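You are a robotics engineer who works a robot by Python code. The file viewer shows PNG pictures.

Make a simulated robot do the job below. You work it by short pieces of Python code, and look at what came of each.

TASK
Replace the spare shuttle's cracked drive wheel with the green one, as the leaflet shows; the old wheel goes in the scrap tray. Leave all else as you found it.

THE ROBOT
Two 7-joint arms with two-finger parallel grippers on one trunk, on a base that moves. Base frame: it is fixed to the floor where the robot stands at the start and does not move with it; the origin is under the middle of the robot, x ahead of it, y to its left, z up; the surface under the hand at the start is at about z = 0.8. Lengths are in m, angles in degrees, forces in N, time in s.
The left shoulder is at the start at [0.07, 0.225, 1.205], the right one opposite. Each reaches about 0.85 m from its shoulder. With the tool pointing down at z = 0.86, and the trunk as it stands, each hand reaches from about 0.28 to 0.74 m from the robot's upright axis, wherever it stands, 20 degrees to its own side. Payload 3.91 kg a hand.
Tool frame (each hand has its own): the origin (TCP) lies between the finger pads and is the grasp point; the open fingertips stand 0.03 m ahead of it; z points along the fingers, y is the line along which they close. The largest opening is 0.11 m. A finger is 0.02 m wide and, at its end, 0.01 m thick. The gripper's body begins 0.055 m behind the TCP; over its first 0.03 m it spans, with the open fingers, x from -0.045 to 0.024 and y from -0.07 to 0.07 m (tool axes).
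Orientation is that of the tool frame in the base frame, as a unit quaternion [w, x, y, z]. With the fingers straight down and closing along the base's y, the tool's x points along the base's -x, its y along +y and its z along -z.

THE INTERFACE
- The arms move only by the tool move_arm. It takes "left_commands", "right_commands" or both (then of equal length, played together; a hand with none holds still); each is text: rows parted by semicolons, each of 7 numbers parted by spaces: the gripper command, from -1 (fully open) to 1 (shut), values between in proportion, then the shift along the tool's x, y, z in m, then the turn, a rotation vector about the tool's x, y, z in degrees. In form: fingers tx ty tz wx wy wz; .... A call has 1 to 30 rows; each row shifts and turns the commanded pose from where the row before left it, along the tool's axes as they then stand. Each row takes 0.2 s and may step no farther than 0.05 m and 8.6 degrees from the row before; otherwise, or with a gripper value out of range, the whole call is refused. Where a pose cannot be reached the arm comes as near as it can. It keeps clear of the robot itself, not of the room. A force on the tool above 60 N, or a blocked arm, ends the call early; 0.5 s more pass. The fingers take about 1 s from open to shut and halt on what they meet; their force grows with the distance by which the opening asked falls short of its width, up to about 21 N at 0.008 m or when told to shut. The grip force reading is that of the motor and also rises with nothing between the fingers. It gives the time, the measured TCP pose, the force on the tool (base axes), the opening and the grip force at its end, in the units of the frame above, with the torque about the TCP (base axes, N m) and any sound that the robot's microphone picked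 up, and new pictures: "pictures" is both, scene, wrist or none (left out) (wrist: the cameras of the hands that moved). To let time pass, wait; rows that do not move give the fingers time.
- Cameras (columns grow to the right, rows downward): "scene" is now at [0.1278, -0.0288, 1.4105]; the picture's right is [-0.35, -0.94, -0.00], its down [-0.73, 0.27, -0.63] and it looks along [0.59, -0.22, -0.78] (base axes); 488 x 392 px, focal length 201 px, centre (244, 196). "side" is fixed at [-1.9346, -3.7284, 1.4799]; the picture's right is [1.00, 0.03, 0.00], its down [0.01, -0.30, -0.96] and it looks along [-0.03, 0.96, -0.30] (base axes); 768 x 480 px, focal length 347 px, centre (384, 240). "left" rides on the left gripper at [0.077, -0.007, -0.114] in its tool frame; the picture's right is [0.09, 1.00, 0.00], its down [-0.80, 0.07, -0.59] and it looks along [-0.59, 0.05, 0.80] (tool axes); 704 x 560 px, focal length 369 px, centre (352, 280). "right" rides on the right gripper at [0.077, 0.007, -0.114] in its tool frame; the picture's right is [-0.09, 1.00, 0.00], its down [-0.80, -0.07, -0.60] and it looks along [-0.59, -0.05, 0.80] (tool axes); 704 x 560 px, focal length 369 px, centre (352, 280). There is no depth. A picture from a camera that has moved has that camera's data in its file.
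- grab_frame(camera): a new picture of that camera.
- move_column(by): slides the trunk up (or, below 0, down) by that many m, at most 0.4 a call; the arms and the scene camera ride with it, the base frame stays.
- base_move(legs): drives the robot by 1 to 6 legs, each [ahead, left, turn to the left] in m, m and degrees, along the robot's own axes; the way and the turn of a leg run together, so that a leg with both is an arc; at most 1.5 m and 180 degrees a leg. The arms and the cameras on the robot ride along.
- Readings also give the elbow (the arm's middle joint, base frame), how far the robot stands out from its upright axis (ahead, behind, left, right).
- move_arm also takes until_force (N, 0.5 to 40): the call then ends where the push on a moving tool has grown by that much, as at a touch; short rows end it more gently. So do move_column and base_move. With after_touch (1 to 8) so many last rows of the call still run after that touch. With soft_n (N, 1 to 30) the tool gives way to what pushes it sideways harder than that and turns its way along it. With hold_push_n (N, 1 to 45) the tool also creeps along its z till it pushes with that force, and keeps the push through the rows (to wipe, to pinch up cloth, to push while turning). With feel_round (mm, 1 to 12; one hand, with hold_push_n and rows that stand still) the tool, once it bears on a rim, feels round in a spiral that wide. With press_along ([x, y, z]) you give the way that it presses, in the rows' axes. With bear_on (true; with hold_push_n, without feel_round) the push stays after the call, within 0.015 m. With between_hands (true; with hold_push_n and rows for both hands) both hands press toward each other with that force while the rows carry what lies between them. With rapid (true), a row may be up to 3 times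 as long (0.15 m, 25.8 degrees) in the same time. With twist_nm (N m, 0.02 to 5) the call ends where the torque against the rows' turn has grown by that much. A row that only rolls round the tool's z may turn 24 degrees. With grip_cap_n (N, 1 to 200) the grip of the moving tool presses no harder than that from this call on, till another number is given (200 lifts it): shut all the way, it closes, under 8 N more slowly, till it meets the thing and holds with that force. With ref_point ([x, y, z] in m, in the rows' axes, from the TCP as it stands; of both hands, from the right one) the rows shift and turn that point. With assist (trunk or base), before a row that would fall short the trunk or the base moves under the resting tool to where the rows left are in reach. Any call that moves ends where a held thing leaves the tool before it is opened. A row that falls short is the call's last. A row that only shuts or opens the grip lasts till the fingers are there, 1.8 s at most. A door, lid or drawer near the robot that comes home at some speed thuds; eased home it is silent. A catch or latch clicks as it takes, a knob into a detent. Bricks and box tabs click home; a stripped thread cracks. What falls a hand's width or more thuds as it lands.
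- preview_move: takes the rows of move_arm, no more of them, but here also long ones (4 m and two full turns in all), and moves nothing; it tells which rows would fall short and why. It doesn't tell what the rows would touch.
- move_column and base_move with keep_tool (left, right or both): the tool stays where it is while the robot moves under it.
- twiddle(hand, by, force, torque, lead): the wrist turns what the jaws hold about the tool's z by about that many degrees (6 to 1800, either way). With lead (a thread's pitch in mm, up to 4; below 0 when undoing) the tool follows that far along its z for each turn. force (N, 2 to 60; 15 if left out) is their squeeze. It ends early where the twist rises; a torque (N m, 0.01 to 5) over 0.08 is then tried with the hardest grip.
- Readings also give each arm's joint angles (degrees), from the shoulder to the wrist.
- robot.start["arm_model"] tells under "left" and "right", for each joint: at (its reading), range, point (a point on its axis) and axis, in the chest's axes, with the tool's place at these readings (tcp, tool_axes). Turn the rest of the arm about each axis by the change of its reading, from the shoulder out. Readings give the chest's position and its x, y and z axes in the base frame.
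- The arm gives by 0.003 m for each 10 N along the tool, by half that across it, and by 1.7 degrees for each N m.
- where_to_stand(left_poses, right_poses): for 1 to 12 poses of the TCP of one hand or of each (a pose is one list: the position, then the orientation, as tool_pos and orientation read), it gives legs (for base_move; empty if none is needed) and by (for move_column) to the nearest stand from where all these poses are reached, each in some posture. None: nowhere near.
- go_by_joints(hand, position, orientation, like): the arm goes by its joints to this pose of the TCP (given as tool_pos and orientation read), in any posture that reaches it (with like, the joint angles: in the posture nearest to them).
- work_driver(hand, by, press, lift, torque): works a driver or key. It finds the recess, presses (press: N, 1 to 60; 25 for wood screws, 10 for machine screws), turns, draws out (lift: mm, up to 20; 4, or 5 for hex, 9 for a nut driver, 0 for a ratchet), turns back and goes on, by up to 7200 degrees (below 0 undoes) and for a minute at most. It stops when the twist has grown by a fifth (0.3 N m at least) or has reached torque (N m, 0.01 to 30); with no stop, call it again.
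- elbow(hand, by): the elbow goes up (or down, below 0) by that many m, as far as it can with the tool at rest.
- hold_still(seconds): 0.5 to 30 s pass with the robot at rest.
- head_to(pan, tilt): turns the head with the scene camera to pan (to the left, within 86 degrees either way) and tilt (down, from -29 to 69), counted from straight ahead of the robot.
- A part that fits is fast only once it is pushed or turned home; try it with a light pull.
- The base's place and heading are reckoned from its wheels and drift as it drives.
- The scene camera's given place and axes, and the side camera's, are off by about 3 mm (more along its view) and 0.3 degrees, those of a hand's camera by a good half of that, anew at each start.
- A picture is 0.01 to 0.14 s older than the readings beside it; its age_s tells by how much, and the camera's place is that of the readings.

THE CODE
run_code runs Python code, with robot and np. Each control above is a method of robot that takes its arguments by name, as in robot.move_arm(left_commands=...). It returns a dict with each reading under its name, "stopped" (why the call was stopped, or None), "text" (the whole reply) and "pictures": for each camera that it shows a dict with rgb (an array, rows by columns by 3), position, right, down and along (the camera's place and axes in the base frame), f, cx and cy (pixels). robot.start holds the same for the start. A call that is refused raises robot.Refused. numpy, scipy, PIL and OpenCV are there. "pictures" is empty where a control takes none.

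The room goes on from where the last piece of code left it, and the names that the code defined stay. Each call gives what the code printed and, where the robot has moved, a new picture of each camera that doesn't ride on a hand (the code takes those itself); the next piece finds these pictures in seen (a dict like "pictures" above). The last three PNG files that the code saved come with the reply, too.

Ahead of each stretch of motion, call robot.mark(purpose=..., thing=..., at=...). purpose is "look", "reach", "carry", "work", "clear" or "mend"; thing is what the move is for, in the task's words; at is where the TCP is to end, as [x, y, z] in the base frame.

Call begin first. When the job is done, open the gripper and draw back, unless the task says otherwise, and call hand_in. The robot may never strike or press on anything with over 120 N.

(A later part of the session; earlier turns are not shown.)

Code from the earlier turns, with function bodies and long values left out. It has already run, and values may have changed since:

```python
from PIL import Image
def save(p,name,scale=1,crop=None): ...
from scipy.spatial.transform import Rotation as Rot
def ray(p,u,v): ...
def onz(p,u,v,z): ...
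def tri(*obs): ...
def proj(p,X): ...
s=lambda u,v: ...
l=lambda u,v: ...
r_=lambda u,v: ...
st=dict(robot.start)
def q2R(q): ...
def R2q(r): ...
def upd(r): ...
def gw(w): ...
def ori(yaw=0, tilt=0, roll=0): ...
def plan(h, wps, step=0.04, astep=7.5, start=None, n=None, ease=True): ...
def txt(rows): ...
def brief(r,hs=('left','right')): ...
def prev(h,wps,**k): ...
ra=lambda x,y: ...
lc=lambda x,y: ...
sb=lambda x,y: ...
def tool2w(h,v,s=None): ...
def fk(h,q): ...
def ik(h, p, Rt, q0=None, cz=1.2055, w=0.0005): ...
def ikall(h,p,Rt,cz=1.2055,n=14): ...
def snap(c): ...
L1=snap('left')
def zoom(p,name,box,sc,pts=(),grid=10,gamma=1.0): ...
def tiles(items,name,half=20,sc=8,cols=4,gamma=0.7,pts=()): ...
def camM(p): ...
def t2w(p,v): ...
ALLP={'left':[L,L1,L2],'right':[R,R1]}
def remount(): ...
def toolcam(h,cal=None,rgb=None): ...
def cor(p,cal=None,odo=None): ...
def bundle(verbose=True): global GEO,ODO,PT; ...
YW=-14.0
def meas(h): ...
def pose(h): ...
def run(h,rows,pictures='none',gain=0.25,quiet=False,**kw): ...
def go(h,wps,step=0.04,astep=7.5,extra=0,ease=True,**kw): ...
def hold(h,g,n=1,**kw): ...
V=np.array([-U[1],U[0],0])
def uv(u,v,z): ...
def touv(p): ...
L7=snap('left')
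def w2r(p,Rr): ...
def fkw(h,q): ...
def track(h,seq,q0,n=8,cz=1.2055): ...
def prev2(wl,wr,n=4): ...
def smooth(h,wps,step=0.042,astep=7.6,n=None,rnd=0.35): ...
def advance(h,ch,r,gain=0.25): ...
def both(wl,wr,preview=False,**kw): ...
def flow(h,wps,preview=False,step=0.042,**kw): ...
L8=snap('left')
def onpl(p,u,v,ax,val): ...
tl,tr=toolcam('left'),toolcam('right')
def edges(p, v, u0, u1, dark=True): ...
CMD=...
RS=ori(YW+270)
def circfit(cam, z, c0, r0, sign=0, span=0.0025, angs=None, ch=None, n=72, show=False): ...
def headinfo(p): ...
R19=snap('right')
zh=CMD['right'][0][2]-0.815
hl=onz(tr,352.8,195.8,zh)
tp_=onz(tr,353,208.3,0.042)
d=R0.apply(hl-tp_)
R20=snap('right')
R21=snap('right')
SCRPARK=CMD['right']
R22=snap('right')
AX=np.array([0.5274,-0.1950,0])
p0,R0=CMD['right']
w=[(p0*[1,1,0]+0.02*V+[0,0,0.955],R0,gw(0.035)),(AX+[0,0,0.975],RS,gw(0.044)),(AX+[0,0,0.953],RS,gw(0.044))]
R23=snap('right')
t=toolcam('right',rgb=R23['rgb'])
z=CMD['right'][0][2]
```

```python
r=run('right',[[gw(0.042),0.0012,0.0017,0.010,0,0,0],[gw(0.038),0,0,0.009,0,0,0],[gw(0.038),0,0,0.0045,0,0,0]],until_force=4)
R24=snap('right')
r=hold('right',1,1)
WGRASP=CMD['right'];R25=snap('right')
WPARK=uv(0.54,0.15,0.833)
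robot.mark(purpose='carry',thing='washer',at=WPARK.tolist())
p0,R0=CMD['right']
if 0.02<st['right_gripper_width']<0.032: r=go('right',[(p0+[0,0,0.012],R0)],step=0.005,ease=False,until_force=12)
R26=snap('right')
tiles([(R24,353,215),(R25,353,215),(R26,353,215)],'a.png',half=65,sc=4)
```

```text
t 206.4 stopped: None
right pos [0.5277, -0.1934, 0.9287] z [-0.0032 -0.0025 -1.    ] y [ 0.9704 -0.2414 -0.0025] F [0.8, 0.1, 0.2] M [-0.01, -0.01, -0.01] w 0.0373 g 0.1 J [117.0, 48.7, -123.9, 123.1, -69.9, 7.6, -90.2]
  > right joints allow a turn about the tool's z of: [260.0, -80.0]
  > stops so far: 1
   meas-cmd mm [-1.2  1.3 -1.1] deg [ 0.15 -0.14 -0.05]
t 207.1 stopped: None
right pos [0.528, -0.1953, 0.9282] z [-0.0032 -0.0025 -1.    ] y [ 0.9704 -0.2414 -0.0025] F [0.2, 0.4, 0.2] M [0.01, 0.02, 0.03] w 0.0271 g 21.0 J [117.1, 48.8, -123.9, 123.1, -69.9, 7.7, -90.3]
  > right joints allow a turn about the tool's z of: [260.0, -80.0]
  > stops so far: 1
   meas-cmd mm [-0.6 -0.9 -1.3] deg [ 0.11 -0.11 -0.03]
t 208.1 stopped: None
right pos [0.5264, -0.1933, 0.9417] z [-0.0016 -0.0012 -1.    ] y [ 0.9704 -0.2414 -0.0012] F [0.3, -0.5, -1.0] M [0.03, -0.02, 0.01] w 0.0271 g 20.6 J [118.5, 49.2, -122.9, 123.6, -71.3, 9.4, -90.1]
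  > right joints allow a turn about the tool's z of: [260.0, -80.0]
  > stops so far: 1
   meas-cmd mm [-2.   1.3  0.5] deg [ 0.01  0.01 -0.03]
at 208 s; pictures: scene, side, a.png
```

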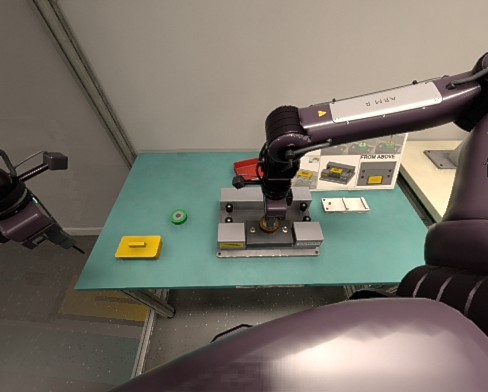

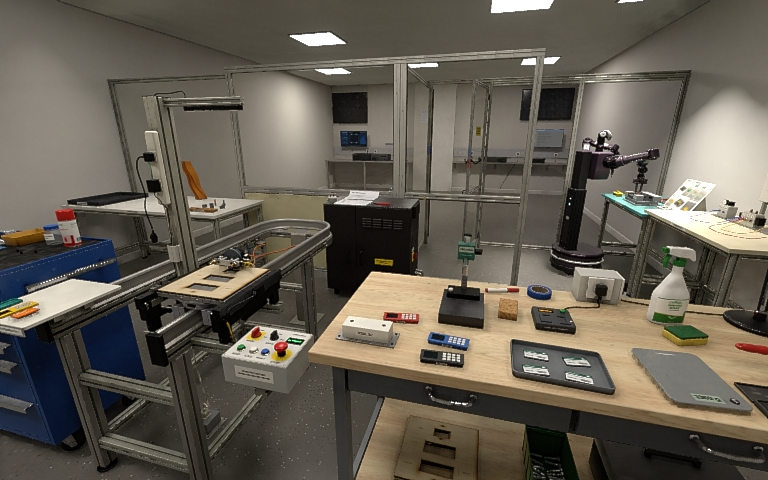

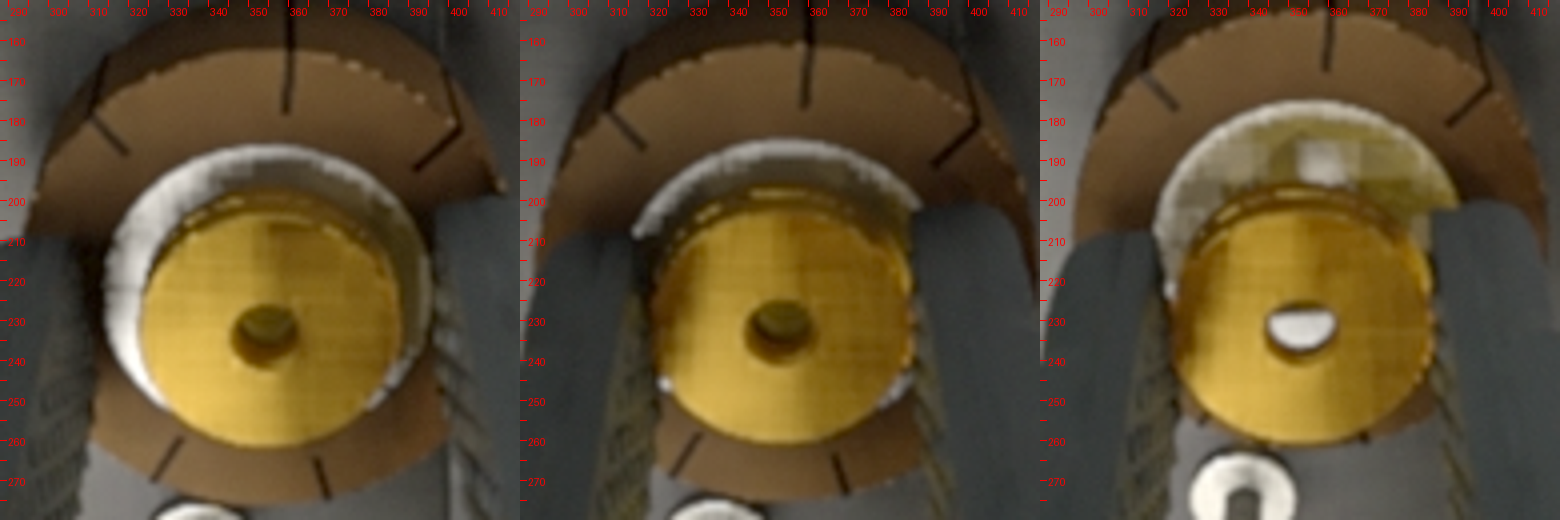

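```python
p0,R0=CMD['right']
w=[(p0+[0,0,0.015],RS),(uv(0.54,0.13,0.955),RS),(uv(0.54,0.15,0.90),RS),(uv(0.54,0.15,0.841),RS)]
t=flow('right',w,preview=True)
if 'every' in t:
    r=flow('right',w)
    r=go('right',[(uv(0.54,0.15,0.825),RS)],step=0.002,ease=False,until_force=2.5)
R27=snap('right');zoom(R27,'a.png',(200,20,704,330),2.5,gamma=0.8)
```

```text
10 every row is in reach
t 210.7 stopped: None
right pos [0.5608, 0.0154, 0.84] z [ 0.0028 -0.0003 -1.    ] y [ 0.9704 -0.2414  0.0028] F [-1.0, 0.0, -0.5] M [0.02, -0.04, 0.0] w 0.0271 g 21.4 J [98.8, 6.4, -119.9, 90.7, -60.8, 8.0, -76.5]
  > right joints allow a turn about the tool's z of: [260.0, -110.0]
  > stops so far: 1
   meas-cmd mm [ 0.6  0.5 -1. ] deg [-0.16  0.02 -0.03]
t 212.4 stopped: stopped in row 6 (right hand): the force on the tool changed by as much as was asked; the commanded pose now lies on the row's line, as far along as the tool got
right pos [0.5602, 0.0161, 0.8307] z [ 0.0028 -0.0003 -1.    ] y [ 0.9704 -0.2414  0.0028] F [0.7, 1.0, -0.6] M [0.0, -0.01, -0.01] w 0.0271 g 20.7 J [97.7, 5.9, -120.5, 89.8, -60.1, 7.3, -76.7]
  > right joints allow a turn about the tool's z of: [260.0, -110.0]
  > stops so far: 1
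  > stopped in row 6 (right hand): the force on the tool changed by as much as was asked; the commanded pose now lies on the row's line, as far along as the tool got
   meas-cmd mm [-0.   1.2  5.7] deg [-0.16  0.02 -0.03]
at 212 s; pictures: scene, side, a.png
```

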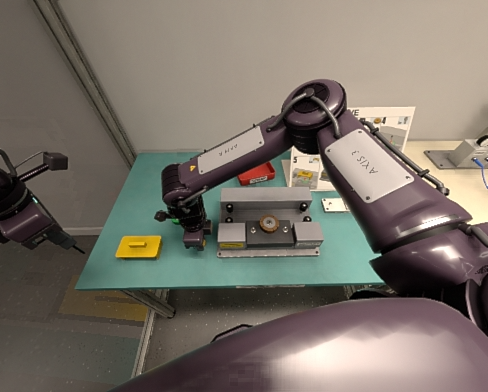

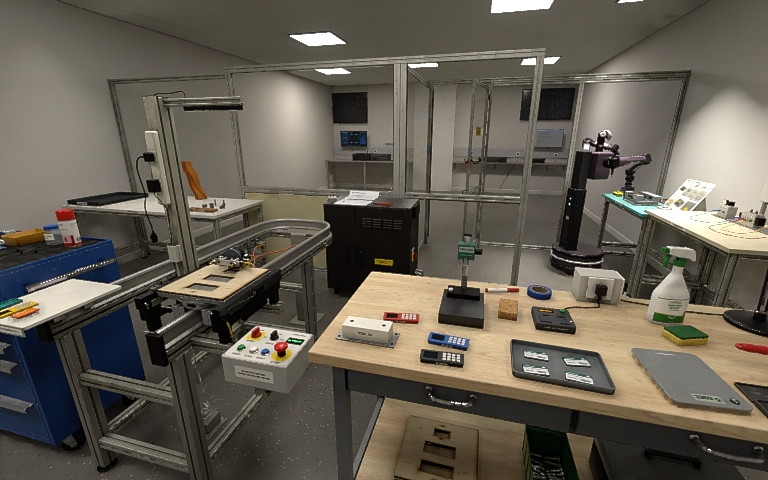

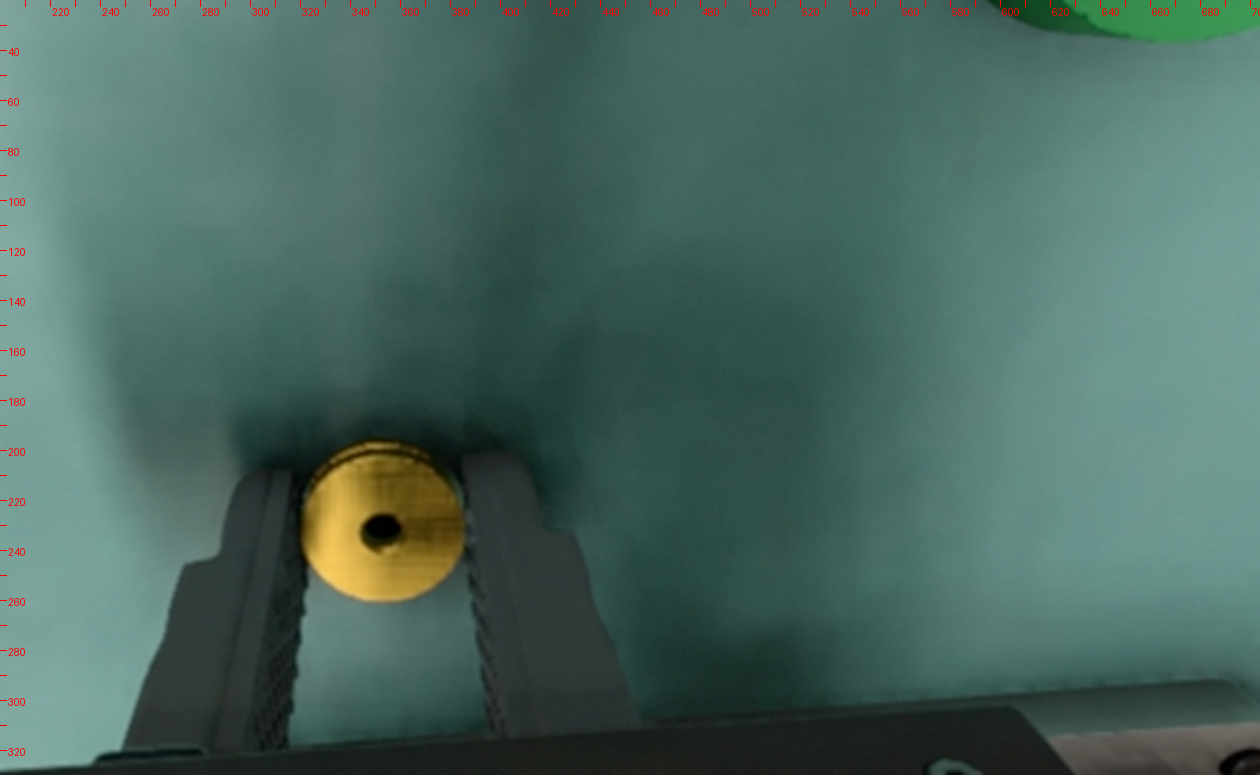

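```python
WPARK=CMD['right']
robot.mark(purpose='clear',thing='washer',at=(WPARK[0]+[0,0,0.03]).tolist())
r=run('right',[[gw(0.038),0,0,0,0,0,0]],quiet=True)
robot.mark(purpose='reach',thing='cracked drive wheel',at=[AX[0],AX[1],0.913])
p0,R0=CMD['right']
r=flow('right',[(p0+[0,0,0.075],RS,gw(0.05)),(uv(0.545,0.12,0.958),RS,gw(0.06)),(AX+[0,0,0.962]+0.02*V,RS,gw(0.072)),(AX+[0,0,0.945],RS,gw(0.072))])
R28=snap('right');ALLP['right'].append(R28);t=toolcam('right',rgb=R28['rgb'])
z=CMD['right'][0][2]
print('hub',circfit(t,z-0.898,[0,0],0.018,span=0.003))
zoom(R28,'a.png',(280,130,430,280),7,gamma=0.9)
```

```text
t 216.4 stopped: None
right pos [0.527, -0.1963, 0.9452] z [-0.0044 -0.0009 -1.    ] y [ 0.9704 -0.2414 -0.004 ] F [-0.8, 0.8, -0.1] M [0.01, 0.02, 0.0] w 0.0724 g 0.0 J [117.8, 50.2, -121.3, 123.6, -72.6, 9.5, -90.8]
  > right joints allow a turn about the tool's z of: [260.0, -80.0]
  > stops so far: 1
   meas-cmd mm [-0.4 -1.3  0.2] deg [ 0.23 -0.11 -0.03]
hub (array([0.001 , 0.0007, 0.047 ]), np.float64(0.01804213055909409), 2.8366283897051855e-05)
at 216 s; pictures: scene, side, a.png
```

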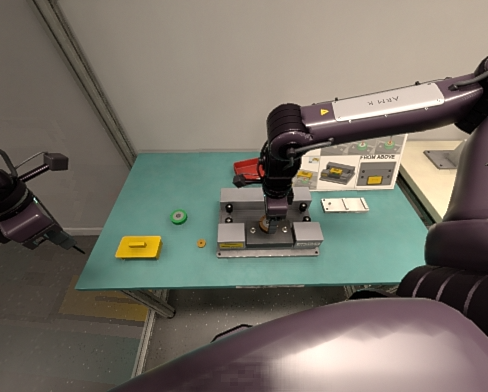

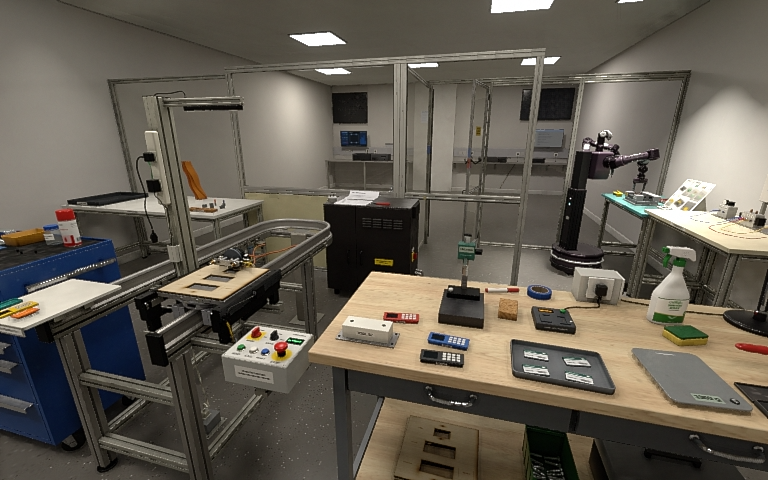

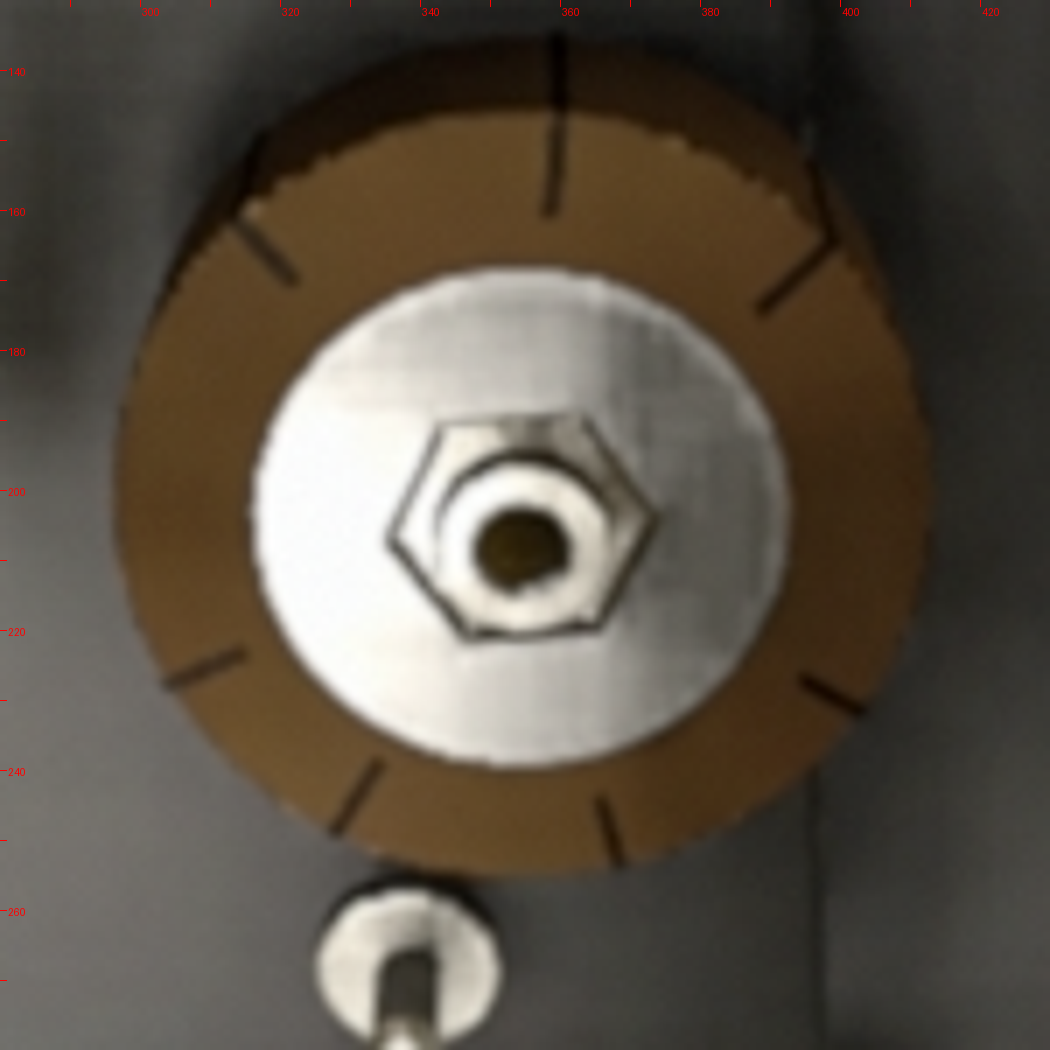

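```python
def hexang(cam,px,z):
    P=np.array([onz(cam,u,v,z)[:2] for u,v in px]);c=P.mean(0);a=np.arctan2(*(P-c).T[::-1])
    return c,np.degrees(np.angle(np.exp(6j*a).mean()))/6,np.linalg.norm(P-c,axis=1).mean()
px=[(335.3,206.7),(343,190.3),(363.3,188.8),(374.3,203.8),(365.8,220.2),(346.5,221.7)]
print('tool',hexang(t,px,0.047),'world',hexang(cor(R28),px,0.898))
for zz in(0.042,0.044,0.046): print(zz,circfit(t,zz,[0,0],0.0032,span=0.0015,ch=(1,1,1)))
r=run('right',[[gw(0.07),0.001,0.0007,0.012,0,0,0],[gw(0.068),0,0,0.014,0,0,0],[gw(0.066),0,0,0.007,0,0,0]],until_force=5)
r=hold('right',1,1)
OGRASP=CMD['right'];R29=snap('right')
robot.mark(purpose='carry',thing='cracked drive wheel',at=[0.815,-0.235,0.845])
p0,R0=CMD['right']
if 0.045<st['right_gripper_width']<0.062: r=go('right',[(p0+[0,0,0.03],R0)],step=0.005,ease=False,until_force=25)
R30=snap('right')
tiles([(R29,353,225),(R30,353,225)],'a.png',half=95,sc=4)
```

```text
tool (array([0.0013, 0.0008]), np.float64(-29.870109619656247), np.float64(0.00930031071117682)) world (array([ 0.5277, -0.196 ]), np.float64(-13.978763031263126), np.float64(0.009351833986937093))
0.042 (array([0.002 , 0.0009, 0.042 ]), np.float64(0.003218066456136241), 9.916201812558163e-05)
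0.044 (array([0.0011, 0.0008, 0.044 ]), np.float64(0.0032483837317898987), 9.985938287202607e-05)
0.046 (array([0.0001, 0.0007, 0.046 ]), np.float64(0.0032850056492008646), 0.00010919181624779702)
t 218.7 stopped: None
right pos [0.5291, -0.1956, 0.9132] z [-0.0044 -0.0009 -1.    ] y [ 0.9704 -0.2414 -0.004 ] F [0.8, -0.3, 0.1] M [-0.02, 0.0, -0.01] w 0.0662 g 0.0 J [114.6, 48.5, -124.4, 121.9, -68.7, 5.7, -91.2]
  > right joints allow a turn about the tool's z of: [260.0, -80.0]
  > stops so far: 1
   meas-cmd mm [ 0.9 -1.1  1.2] deg [ 0.17 -0.08 -0.02]
t 220.1 stopped: None
right pos [0.5288, -0.1955, 0.9144] z [-0.0025  0.0031 -1.    ] y [ 0.9711 -0.2387 -0.0031] F [-2.7, 0.7, 1.4] M [0.04, 0.12, 0.02] w 0.0545 g 20.6 J [114.6, 48.8, -124.4, 122.0, -68.5, 5.7, -91.4]
  > right joints allow a turn about the tool's z of: [260.0, -80.0]
  > stops so far: 1
   meas-cmd mm [ 0.4 -0.7  2.1] deg [ 0.08  0.19 -0.18]
t 221.8 stopped: None
right pos [0.5278, -0.195, 0.9415] z [ 0.  0. -1.] y [ 0.9704 -0.2414  0.    ] F [-0.4, 0.1, -1.5] M [-0.02, 0.0, 0.0] w 0.0545 g 21.0 J [118.1, 50.0, -122.1, 123.6, -72.0, 9.2, -90.7]
  > right joints allow a turn about the tool's z of: [260.0, -80.0]
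  > stops so far: 1
   meas-cmd mm [-0.7 -0.  -1.4] deg [-0.12  0.    0.03]
at 222 s; pictures: scene, side, a.png
```

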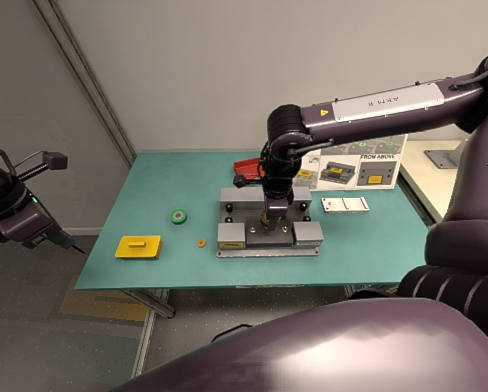

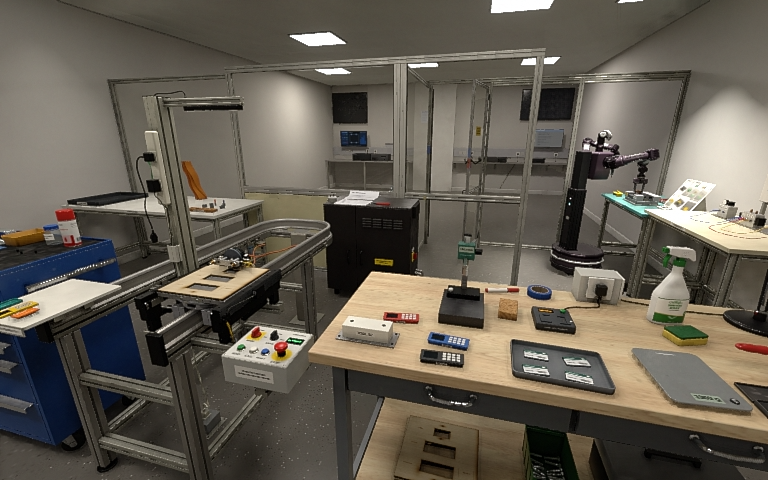

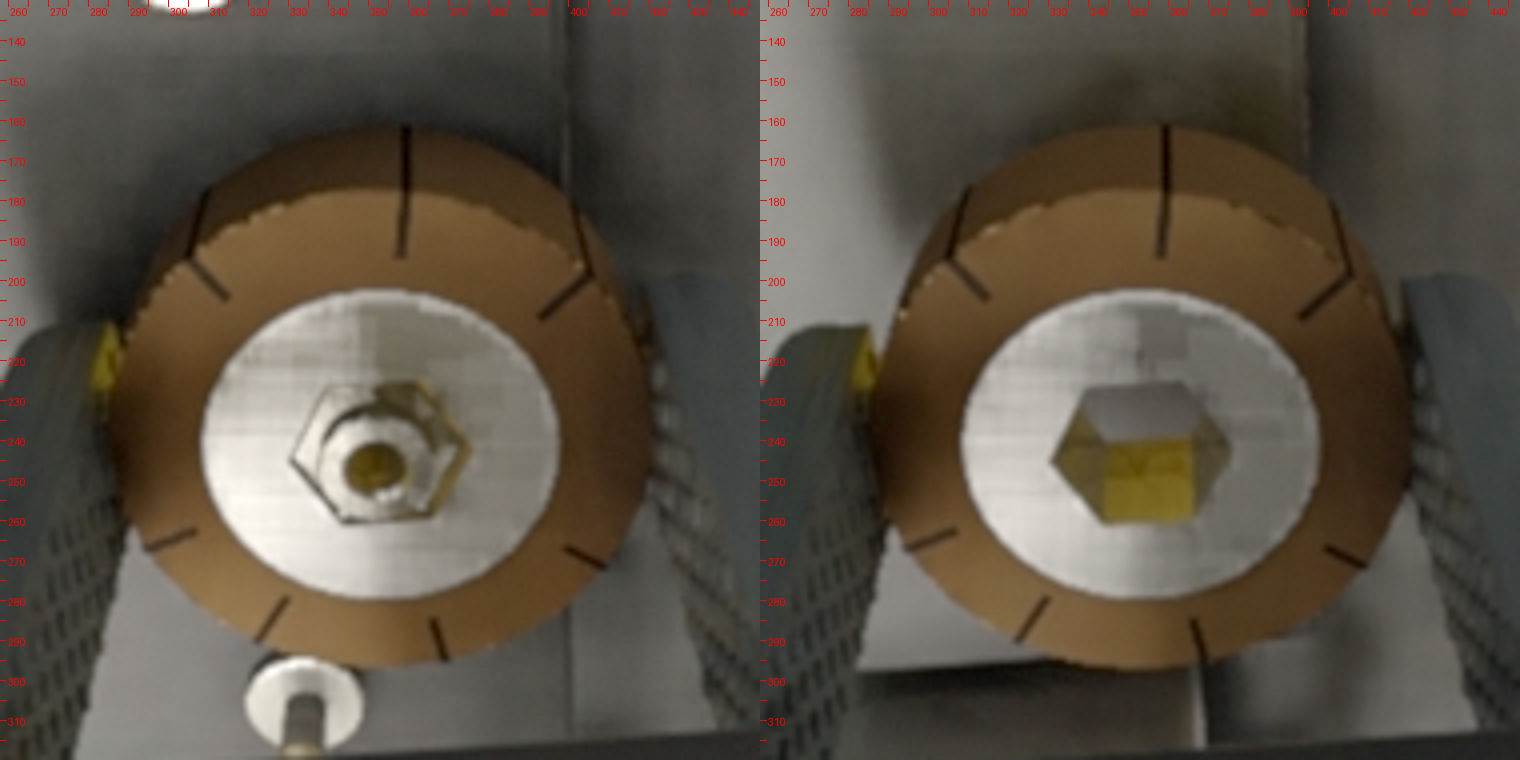

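```python
print([onz(cor(L1),u/1.5,v/1.5,0.843).round(3) for u,v in[(446,390),(652,355),(660,466),(478,492)]])
TP=np.array([0.815,-0.238,0.0])
p0,R0=CMD['right']
for tl_ in(0,5,10,15):
    RT=Rot.from_euler('y',-tl_,degrees=True)*ori(181)
    w=[(p0+[0,0,0.02],RS),(TP+[-0.03,0,0.96],RT),(TP+[0,0,0.90],RT),(TP+[0,0,0.85],RT)]
    print(tl_);t=flow('right',w+[(TP+[0,0,0.832],RT)],preview=True)
    if 'every' in t: break
if 'every' in t:
    r=flow('right',w)
    R31=snap('right');save(R31,'a.png',1.5)
```

```text
[array([ 0.772, -0.314,  0.843]), array([ 0.768, -0.171,  0.843]), array([ 0.869, -0.168,  0.843]), array([ 0.872, -0.314,  0.843])]
0
16 right hand would fall short: row 15 (row 15: joint 3 at its end (1 is at the shoulder); short by 0.032 m and 0.0 degrees; another posture of the arm reaches the last pose; with assist the robot looks for a place from which the rows are in reach)
5
16 every row is in reach
t 226.1 stopped: None
right pos [0.8145, -0.2385, 0.8508] z [ 0.0879 -0.001  -0.9961] y [ 0.0219 -0.9998  0.003 ] F [-0.6, -0.5, -1.3] M [-0.03, 0.01, -0.01] w 0.0545 g 20.6 J [89.3, 14.2, -125.7, 31.5, -63.5, 26.8, -60.2]
  > right joints allow a turn about the tool's z of: [250.0, -130.0]
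  > stops so far: 1
   meas-cmd mm [-0.5 -0.5  0.8] deg [-0.06  0.04 -0.26]
at 226 s; pictures: scene, side, a.png
```

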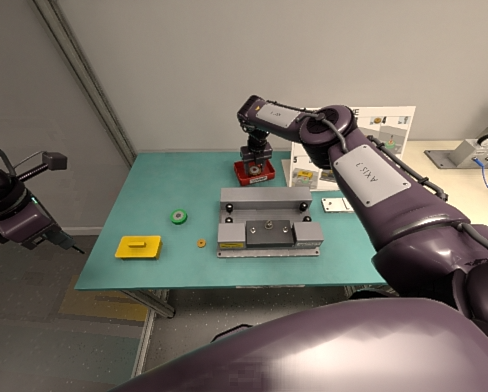

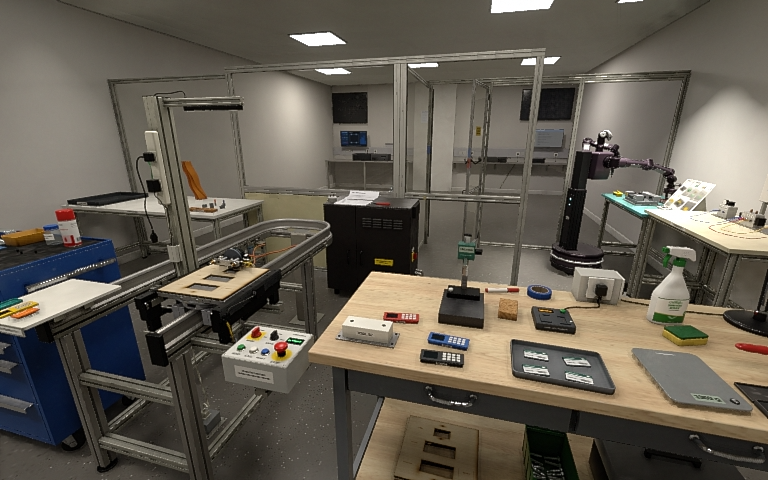

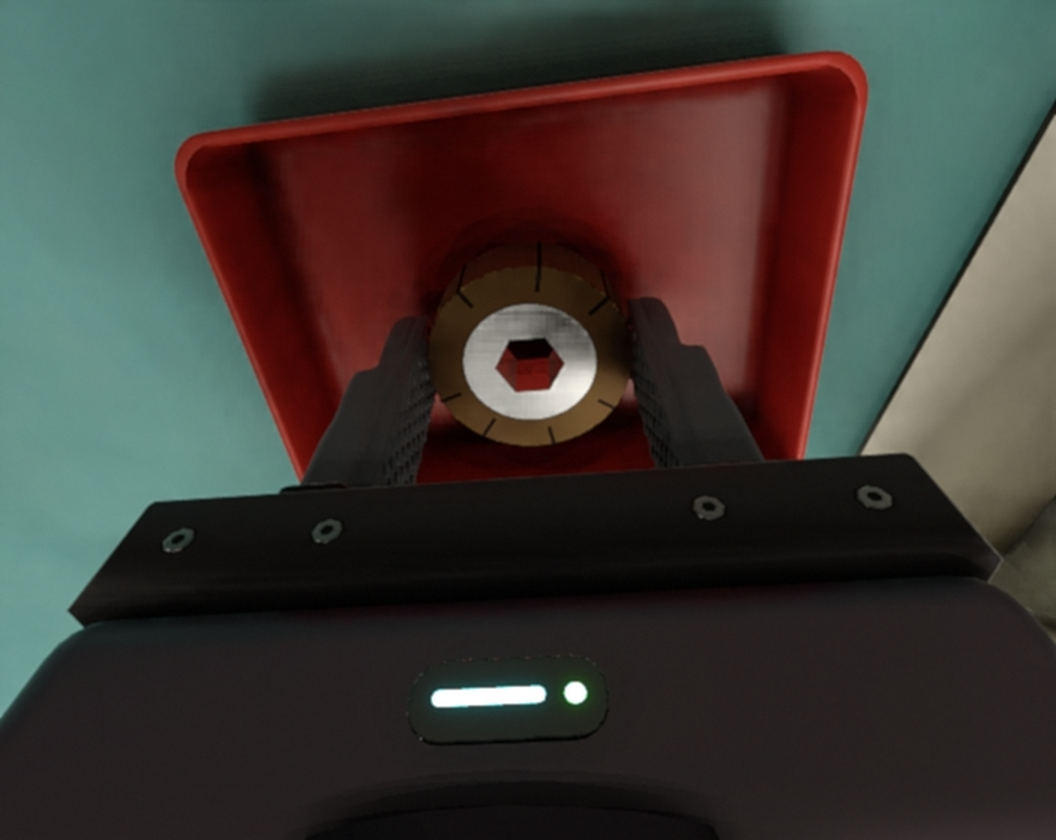

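```python
p0,R0=CMD['right']
r=go('right',[(p0-[0,0,0.02],R0)],step=0.003,ease=False,until_force=2.5)
robot.mark(purpose='clear',thing='cracked drive wheel',at=(CMD['right'][0]+[0,0,0.05]).tolist())
if r['stopped']: r=run('right',[[gw(0.066),0,0,0,0,0,0]])
zoom(L7,'a.png',(445,230,535,310),11,gamma=0.9)
zoom(L8,'b.png',(15,85,95,155),11,gamma=0.9)
```

```text
t 227.7 stopped: stopped in row 6 (right hand): the force on the tool changed by as much as was asked; the commanded pose now lies on the row's line, as far along as the tool got
right pos [0.8157, -0.237, 0.8395] z [ 0.0859 -0.0011 -0.9963] y [ 0.0219 -0.9998  0.0029] F [-0.5, -0.1, -0.8] M [0.01, 0.0, 0.0] w 0.0545 g 21.2 J [87.8, 13.0, -126.4, 29.4, -62.5, 27.6, -60.2]
  > right joints allow a turn about the tool's z of: [240.0, -130.0]
  > stops so far: 1
  > stopped in row 6 (right hand): the force on the tool changed by as much as was asked; the commanded pose now lies on the row's line, as far along as the tool got
   meas-cmd mm [0.8 1.1 9.3] deg [-0.04 -0.08 -0.2 ]
t 228.5 stopped: None
right pos [0.8161, -0.2381, 0.8398] z [ 0.0879 -0.0016 -0.9961] y [ 0.0099 -0.9999  0.0024] F [-0.8, 0.5, -0.5] M [0.04, -0.04, -0.02] w 0.0657 g 0.1 J [87.6, 12.6, -126.7, 28.4, -62.6, 28.1, -60.0]
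  > right joints allow a turn about the tool's z of: [240.0, -130.0]
  > stops so far: 1
   meas-cmd mm [ 0.4 -1.1  0.3] deg [-0.03  0.11  0.69]
at 229 s; pictures: scene, side, a.png, b.png
```

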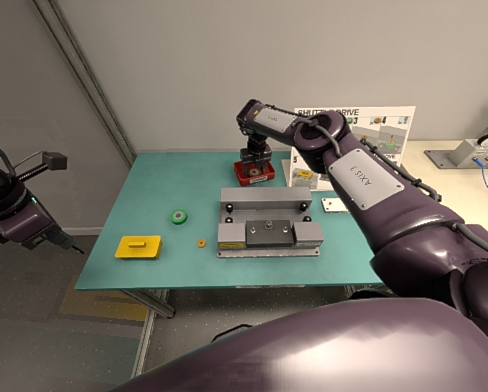

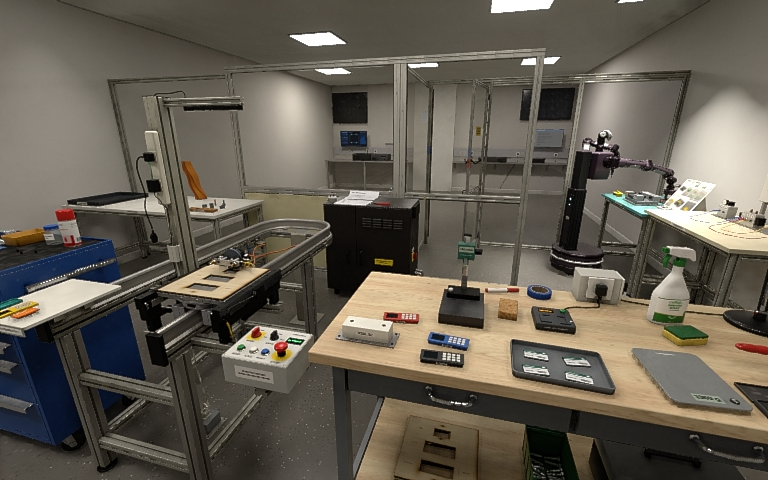

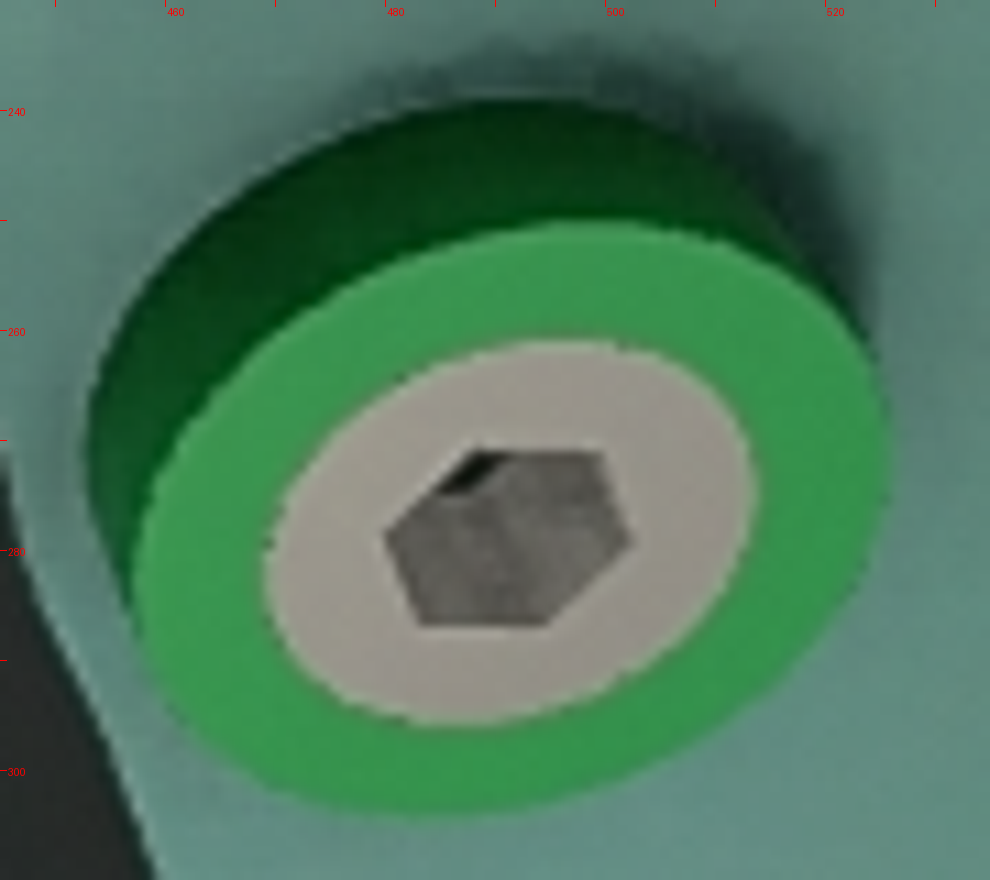

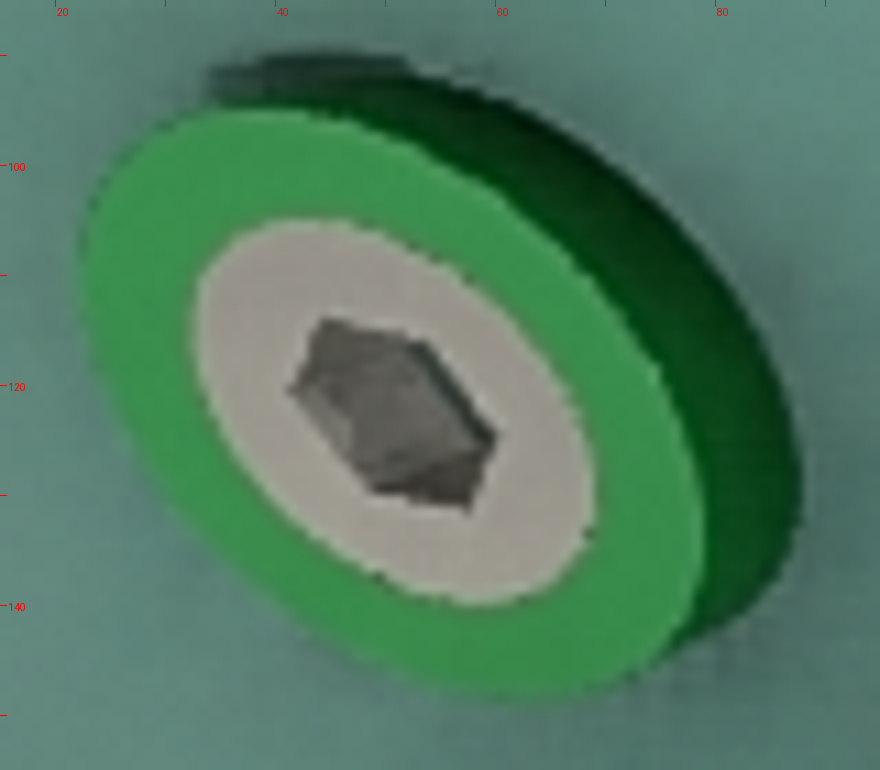

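```python
g1=hexang(cor(L7),[(479.8,278.6),(488.3,270.6),(499.6,270.9),(502.6,279.1),(494.5,287),(483,287)],0.818)
g2=hexang(cor(L8),[(41,120.2),(44.4,113.8),(53.4,116),(60.3,124.7),(57.4,131.4),(48.4,129.4)],0.818)
print(g1,g2)
ga=0.5*(g1[1]+g2[1]);dya=(ga-(-14.0)+30)%60-30;print(dya)
RG=ori(YW+270+dya);gc=np.array([*g1[0],0])+[0,0.001,0]
robot.mark(purpose='reach',thing='green wheel',at=[gc[0],gc[1],0.833])
p0,R0=CMD['right']
w=[(p0+[-0.003,0,0.06],R0,gw(0.066)),(p0*[1,1,0]+[-0.05,0.05,0.95],ori(200),gw(0.072)),(gc+[0,-0.03,0.93],RG,gw(0.072)),(gc+[0,0,0.90],RG),(gc+[0,0,0.865],RG)]
t=flow('right',w+[(gc+[0,0,0.832],RG)],preview=True)
if 'every' in t:
    r=flow('right',w)
    R32=snap('right');ALLP['right'].append(R32);t32=toolcam('right',rgb=R32['rgb'])
    z=CMD['right'][0][2]
    for zz in(0.816,0.818,0.82): print(zz,'hub',circfit(t32,z-zz,[0,0],0.018,span=0.005))
    zoom(R32,'a.png',(280,130,430,280),7,gamma=0.9)
```

```text
(array([0.6788, 0.0779]), np.float64(-10.906036661649464), np.float64(0.009517026911103304)) (array([0.6787, 0.0749]), np.float64(-11.82930533475479), np.float64(0.009425402032200927))
2.6323290017978707
17 every row is in reach
t 232.8 stopped: None
right pos [0.6794, 0.0777, 0.8658] z [ 0.0003  0.0028 -1.    ] y [ 0.9801 -0.1984 -0.0003] F [-0.2, -0.2, 0.1] M [0.0, 0.04, -0.01] w 0.0718 g 0.0 J [96.1, -13.8, -126.4, 47.3, -63.8, 29.2, -97.0]
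  > right joints allow a turn about the tool's z of: [290.0, -90.0]
  > stops so far: 1
   meas-cmd mm [ 0.6 -1.2  0.8] deg [0.02 0.16 0.08]
0.816 hub (array([0.0017, 0.0003, 0.0492]), np.float64(0.018210382352084893), 3.327170014100385e-05)
0.818 hub (array([0.0027, 0.0003, 0.0472]), np.float64(0.017987926526621432), 3.318266861885438e-05)
0.82 hub (array([0.0036, 0.0004, 0.0452]), np.float64(0.017765412137576958), 3.308248627049461e-05)
at 233 s; pictures: scene, side, a.png
```

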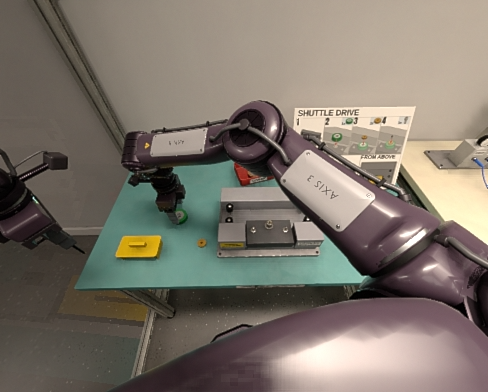

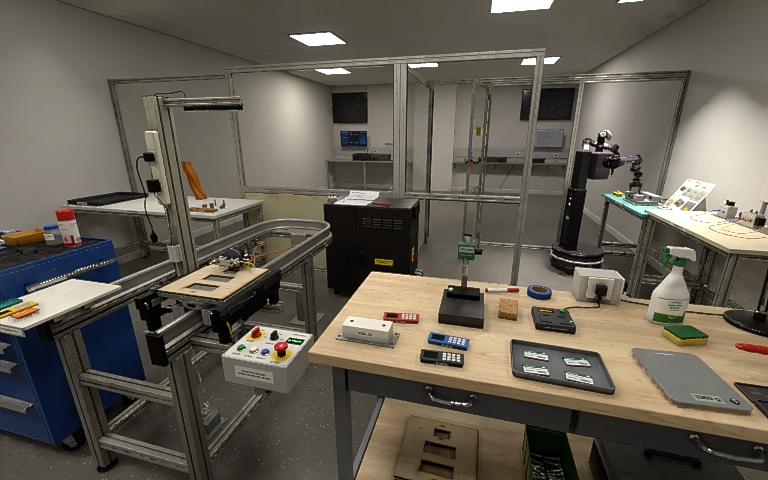

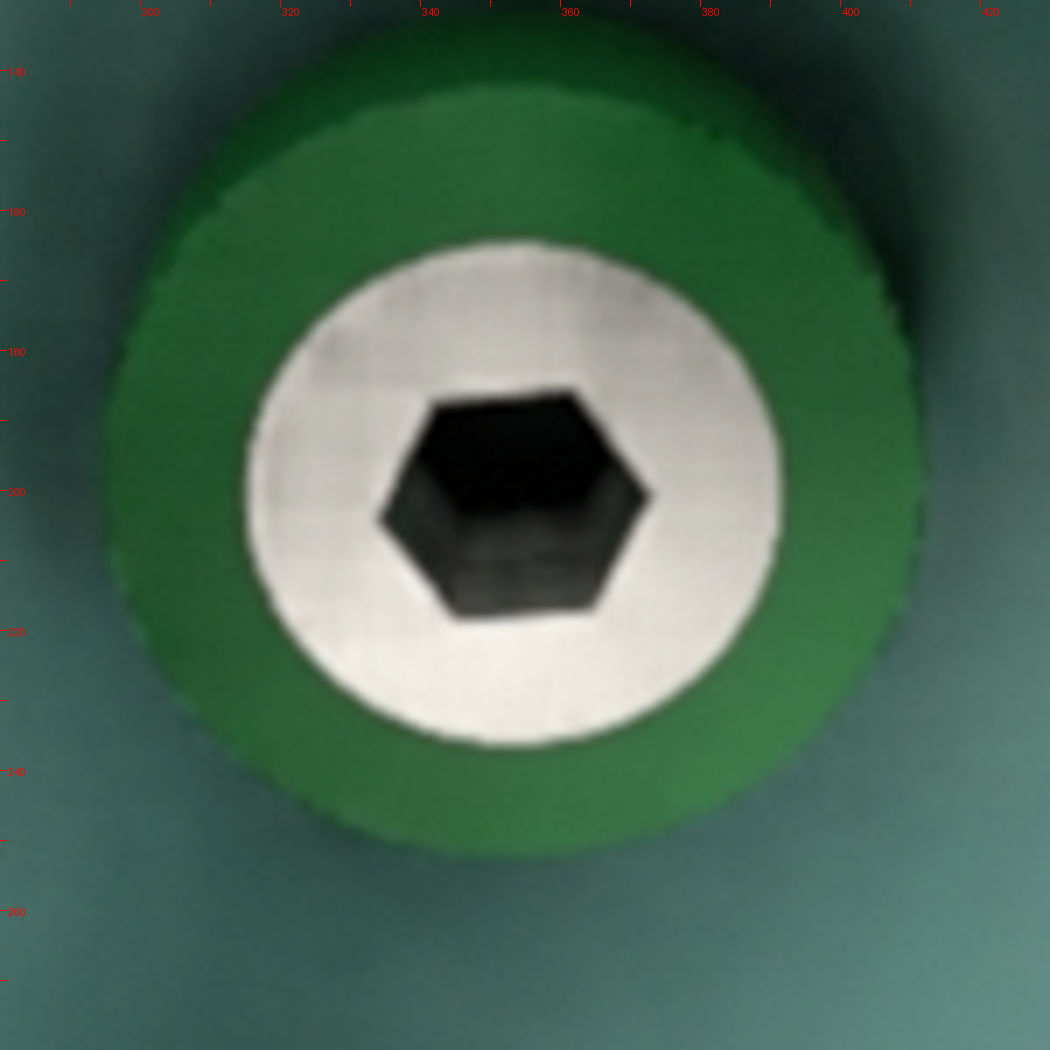

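```python
print(hexang(t32,[(334,204),(341.7,187.2),(362,185.4),(373,200.7),(364.6,217),(345,218.7)],0.0477))
r=run('right',[[gw(0.07),0.0025,0.0003,0.012,0,0,0],[gw(0.068),0,0,0.0135,0,0,0],[gw(0.066),0,0,0.007,0,0,0]],until_force=5)
r=hold('right',1,1)
R33=snap('right')
def hubfit(p,z0,c0=(0,0),angs=None,r=0.01804):
    t=toolcam('right',rgb=p['rgb']);z=z0;c=np.array(c0)
    for i in range(3):
        c,rr,e=circfit(t,z,c,r,span=0.003 if i==0 else 0.0015,angs=angs);z=(z+0.114)*r/rr-0.114
    return circfit(t,z,c,r,span=0.0015,angs=angs)
print('old',hubfit(R29,0.014),hubfit(R30,0.014),'green',hubfit(R33,0.015))
tiles([(R30,353,235),(R33,353,235)],'a.png',half=45,sc=9,gamma=0.9)
```

```text
(array([0.0026, 0.0003]), np.float64(29.909493532605666), np.float64(0.009303366967359701))
t 235.0 stopped: None
right pos [0.6801, 0.081, 0.8318] z [ 0.0046  0.0038 -1.    ] y [ 0.9801 -0.1984  0.0038] F [0.2, -0.1, -0.8] M [-0.02, 0.01, 0.03] w 0.0664 g 0.1 J [91.3, -16.7, -129.7, 41.5, -61.3, 29.4, -97.6]
  > right joints allow a turn about the tool's z of: [310.0, -90.0]
  > stops so far: 1
   meas-cmd mm [ 0.4  0.  -0.9] deg [-0.22  0.23  0.06]
t 235.9 stopped: None
right pos [0.6806, 0.0816, 0.8313] z [ 0.0031  0.0025 -1.    ] y [ 0.9801 -0.1984  0.0025] F [0.1, 0.9, 0.8] M [0.03, -0.02, 0.02] w 0.0547 g 21.0 J [91.2, -17.1, -130.1, 40.8, -61.4, 29.9, -97.8]
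  > right joints allow a turn about the tool's z of: [310.0, -90.0]
  > stops so far: 1
   meas-cmd mm [ 0.8  0.6 -1.2] deg [-0.09  0.08  0.04]
old (array([-0.0007, -0.    ,  0.0152]), np.float64(0.018040255261714086), 4.26676997408032e-05) (array([-0.0006, -0.    ,  0.015 ]), np.float64(0.0180391904951913), 3.897059908250511e-05) green (array([-0.0014,  0.    ,  0.0145]), np.float64(0.01803887896321355), 3.789335541541823e-05)
at 236 s; pictures: scene, side, a.png
```

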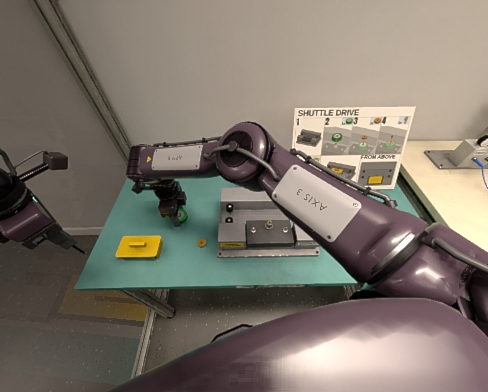

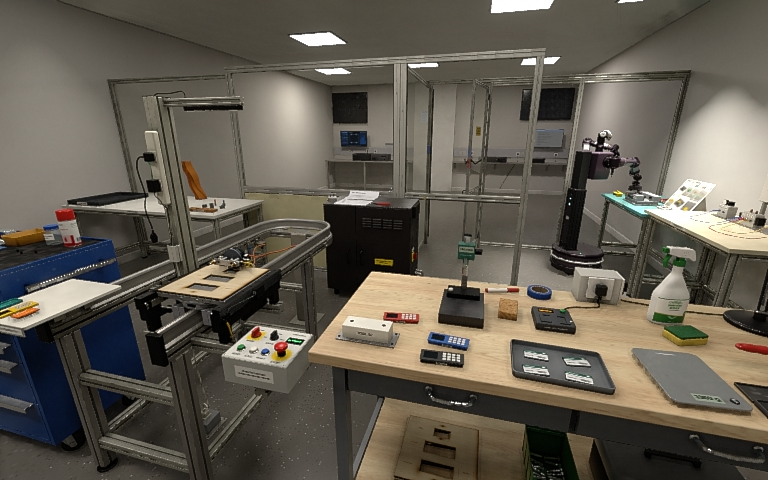

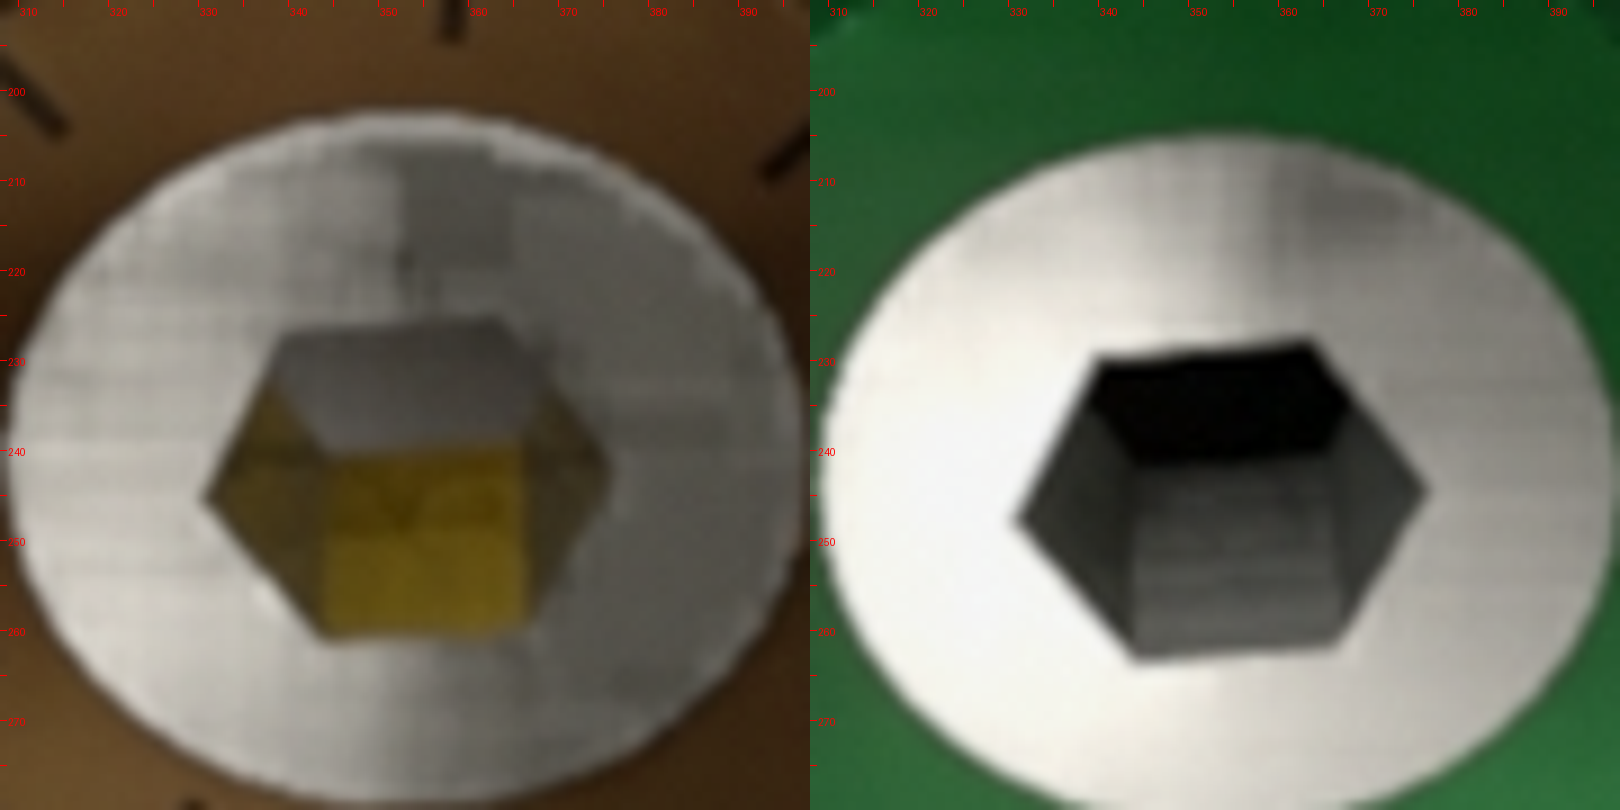

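```python
tgt=OGRASP[0]+RS.apply([0.0007,0,0]);print(tgt)
robot.mark(purpose='carry',thing='green wheel',at=tgt.tolist())
p0,R0=CMD['right']
w=[(p0+[0,0,0.09],R0),(uv(0.615,0.15,0.965),R0),(tgt*[1,1,0]+0.02*V+[0,0,0.96],RS),(tgt*[1,1,0]+[0,0,0.941],RS)]
t=flow('right',w,preview=True)
if 'every' in t: r=flow('right',w)
R34=snap('right');ALLP['right'].append(R34)
ims=[zoom(p,None,(260,40,450,320),2.7) for p in(R28,R30,R34)]
c=Image.new('RGB',(ims[0].width*3,ims[0].height))
for i,m in enumerate(ims): c.paste(m,(i*m.width,0))
c.save('a.png')
```

```text
[ 0.5287 -0.1943  0.9129]
13 every row is in reach
t 239.6 stopped: None
right pos [0.5271, -0.1928, 0.9424] z [-0.0012  0.0016 -1.    ] y [ 0.97   -0.2429 -0.0016] F [-0.5, 0.6, -0.3] M [-0.01, -0.01, 0.06] w 0.0547 g 20.5 J [118.5, 49.3, -122.7, 123.7, -71.3, 9.3, -89.9]
  > right joints allow a turn about the tool's z of: [260.0, -80.0]
  > the left forearm leant on something, up to 6 N
  > stops so far: 1
   meas-cmd mm [-1.6  1.5  1.4] deg [0.09 0.07 0.06]
at 240 s; pictures: scene, side, a.png
```

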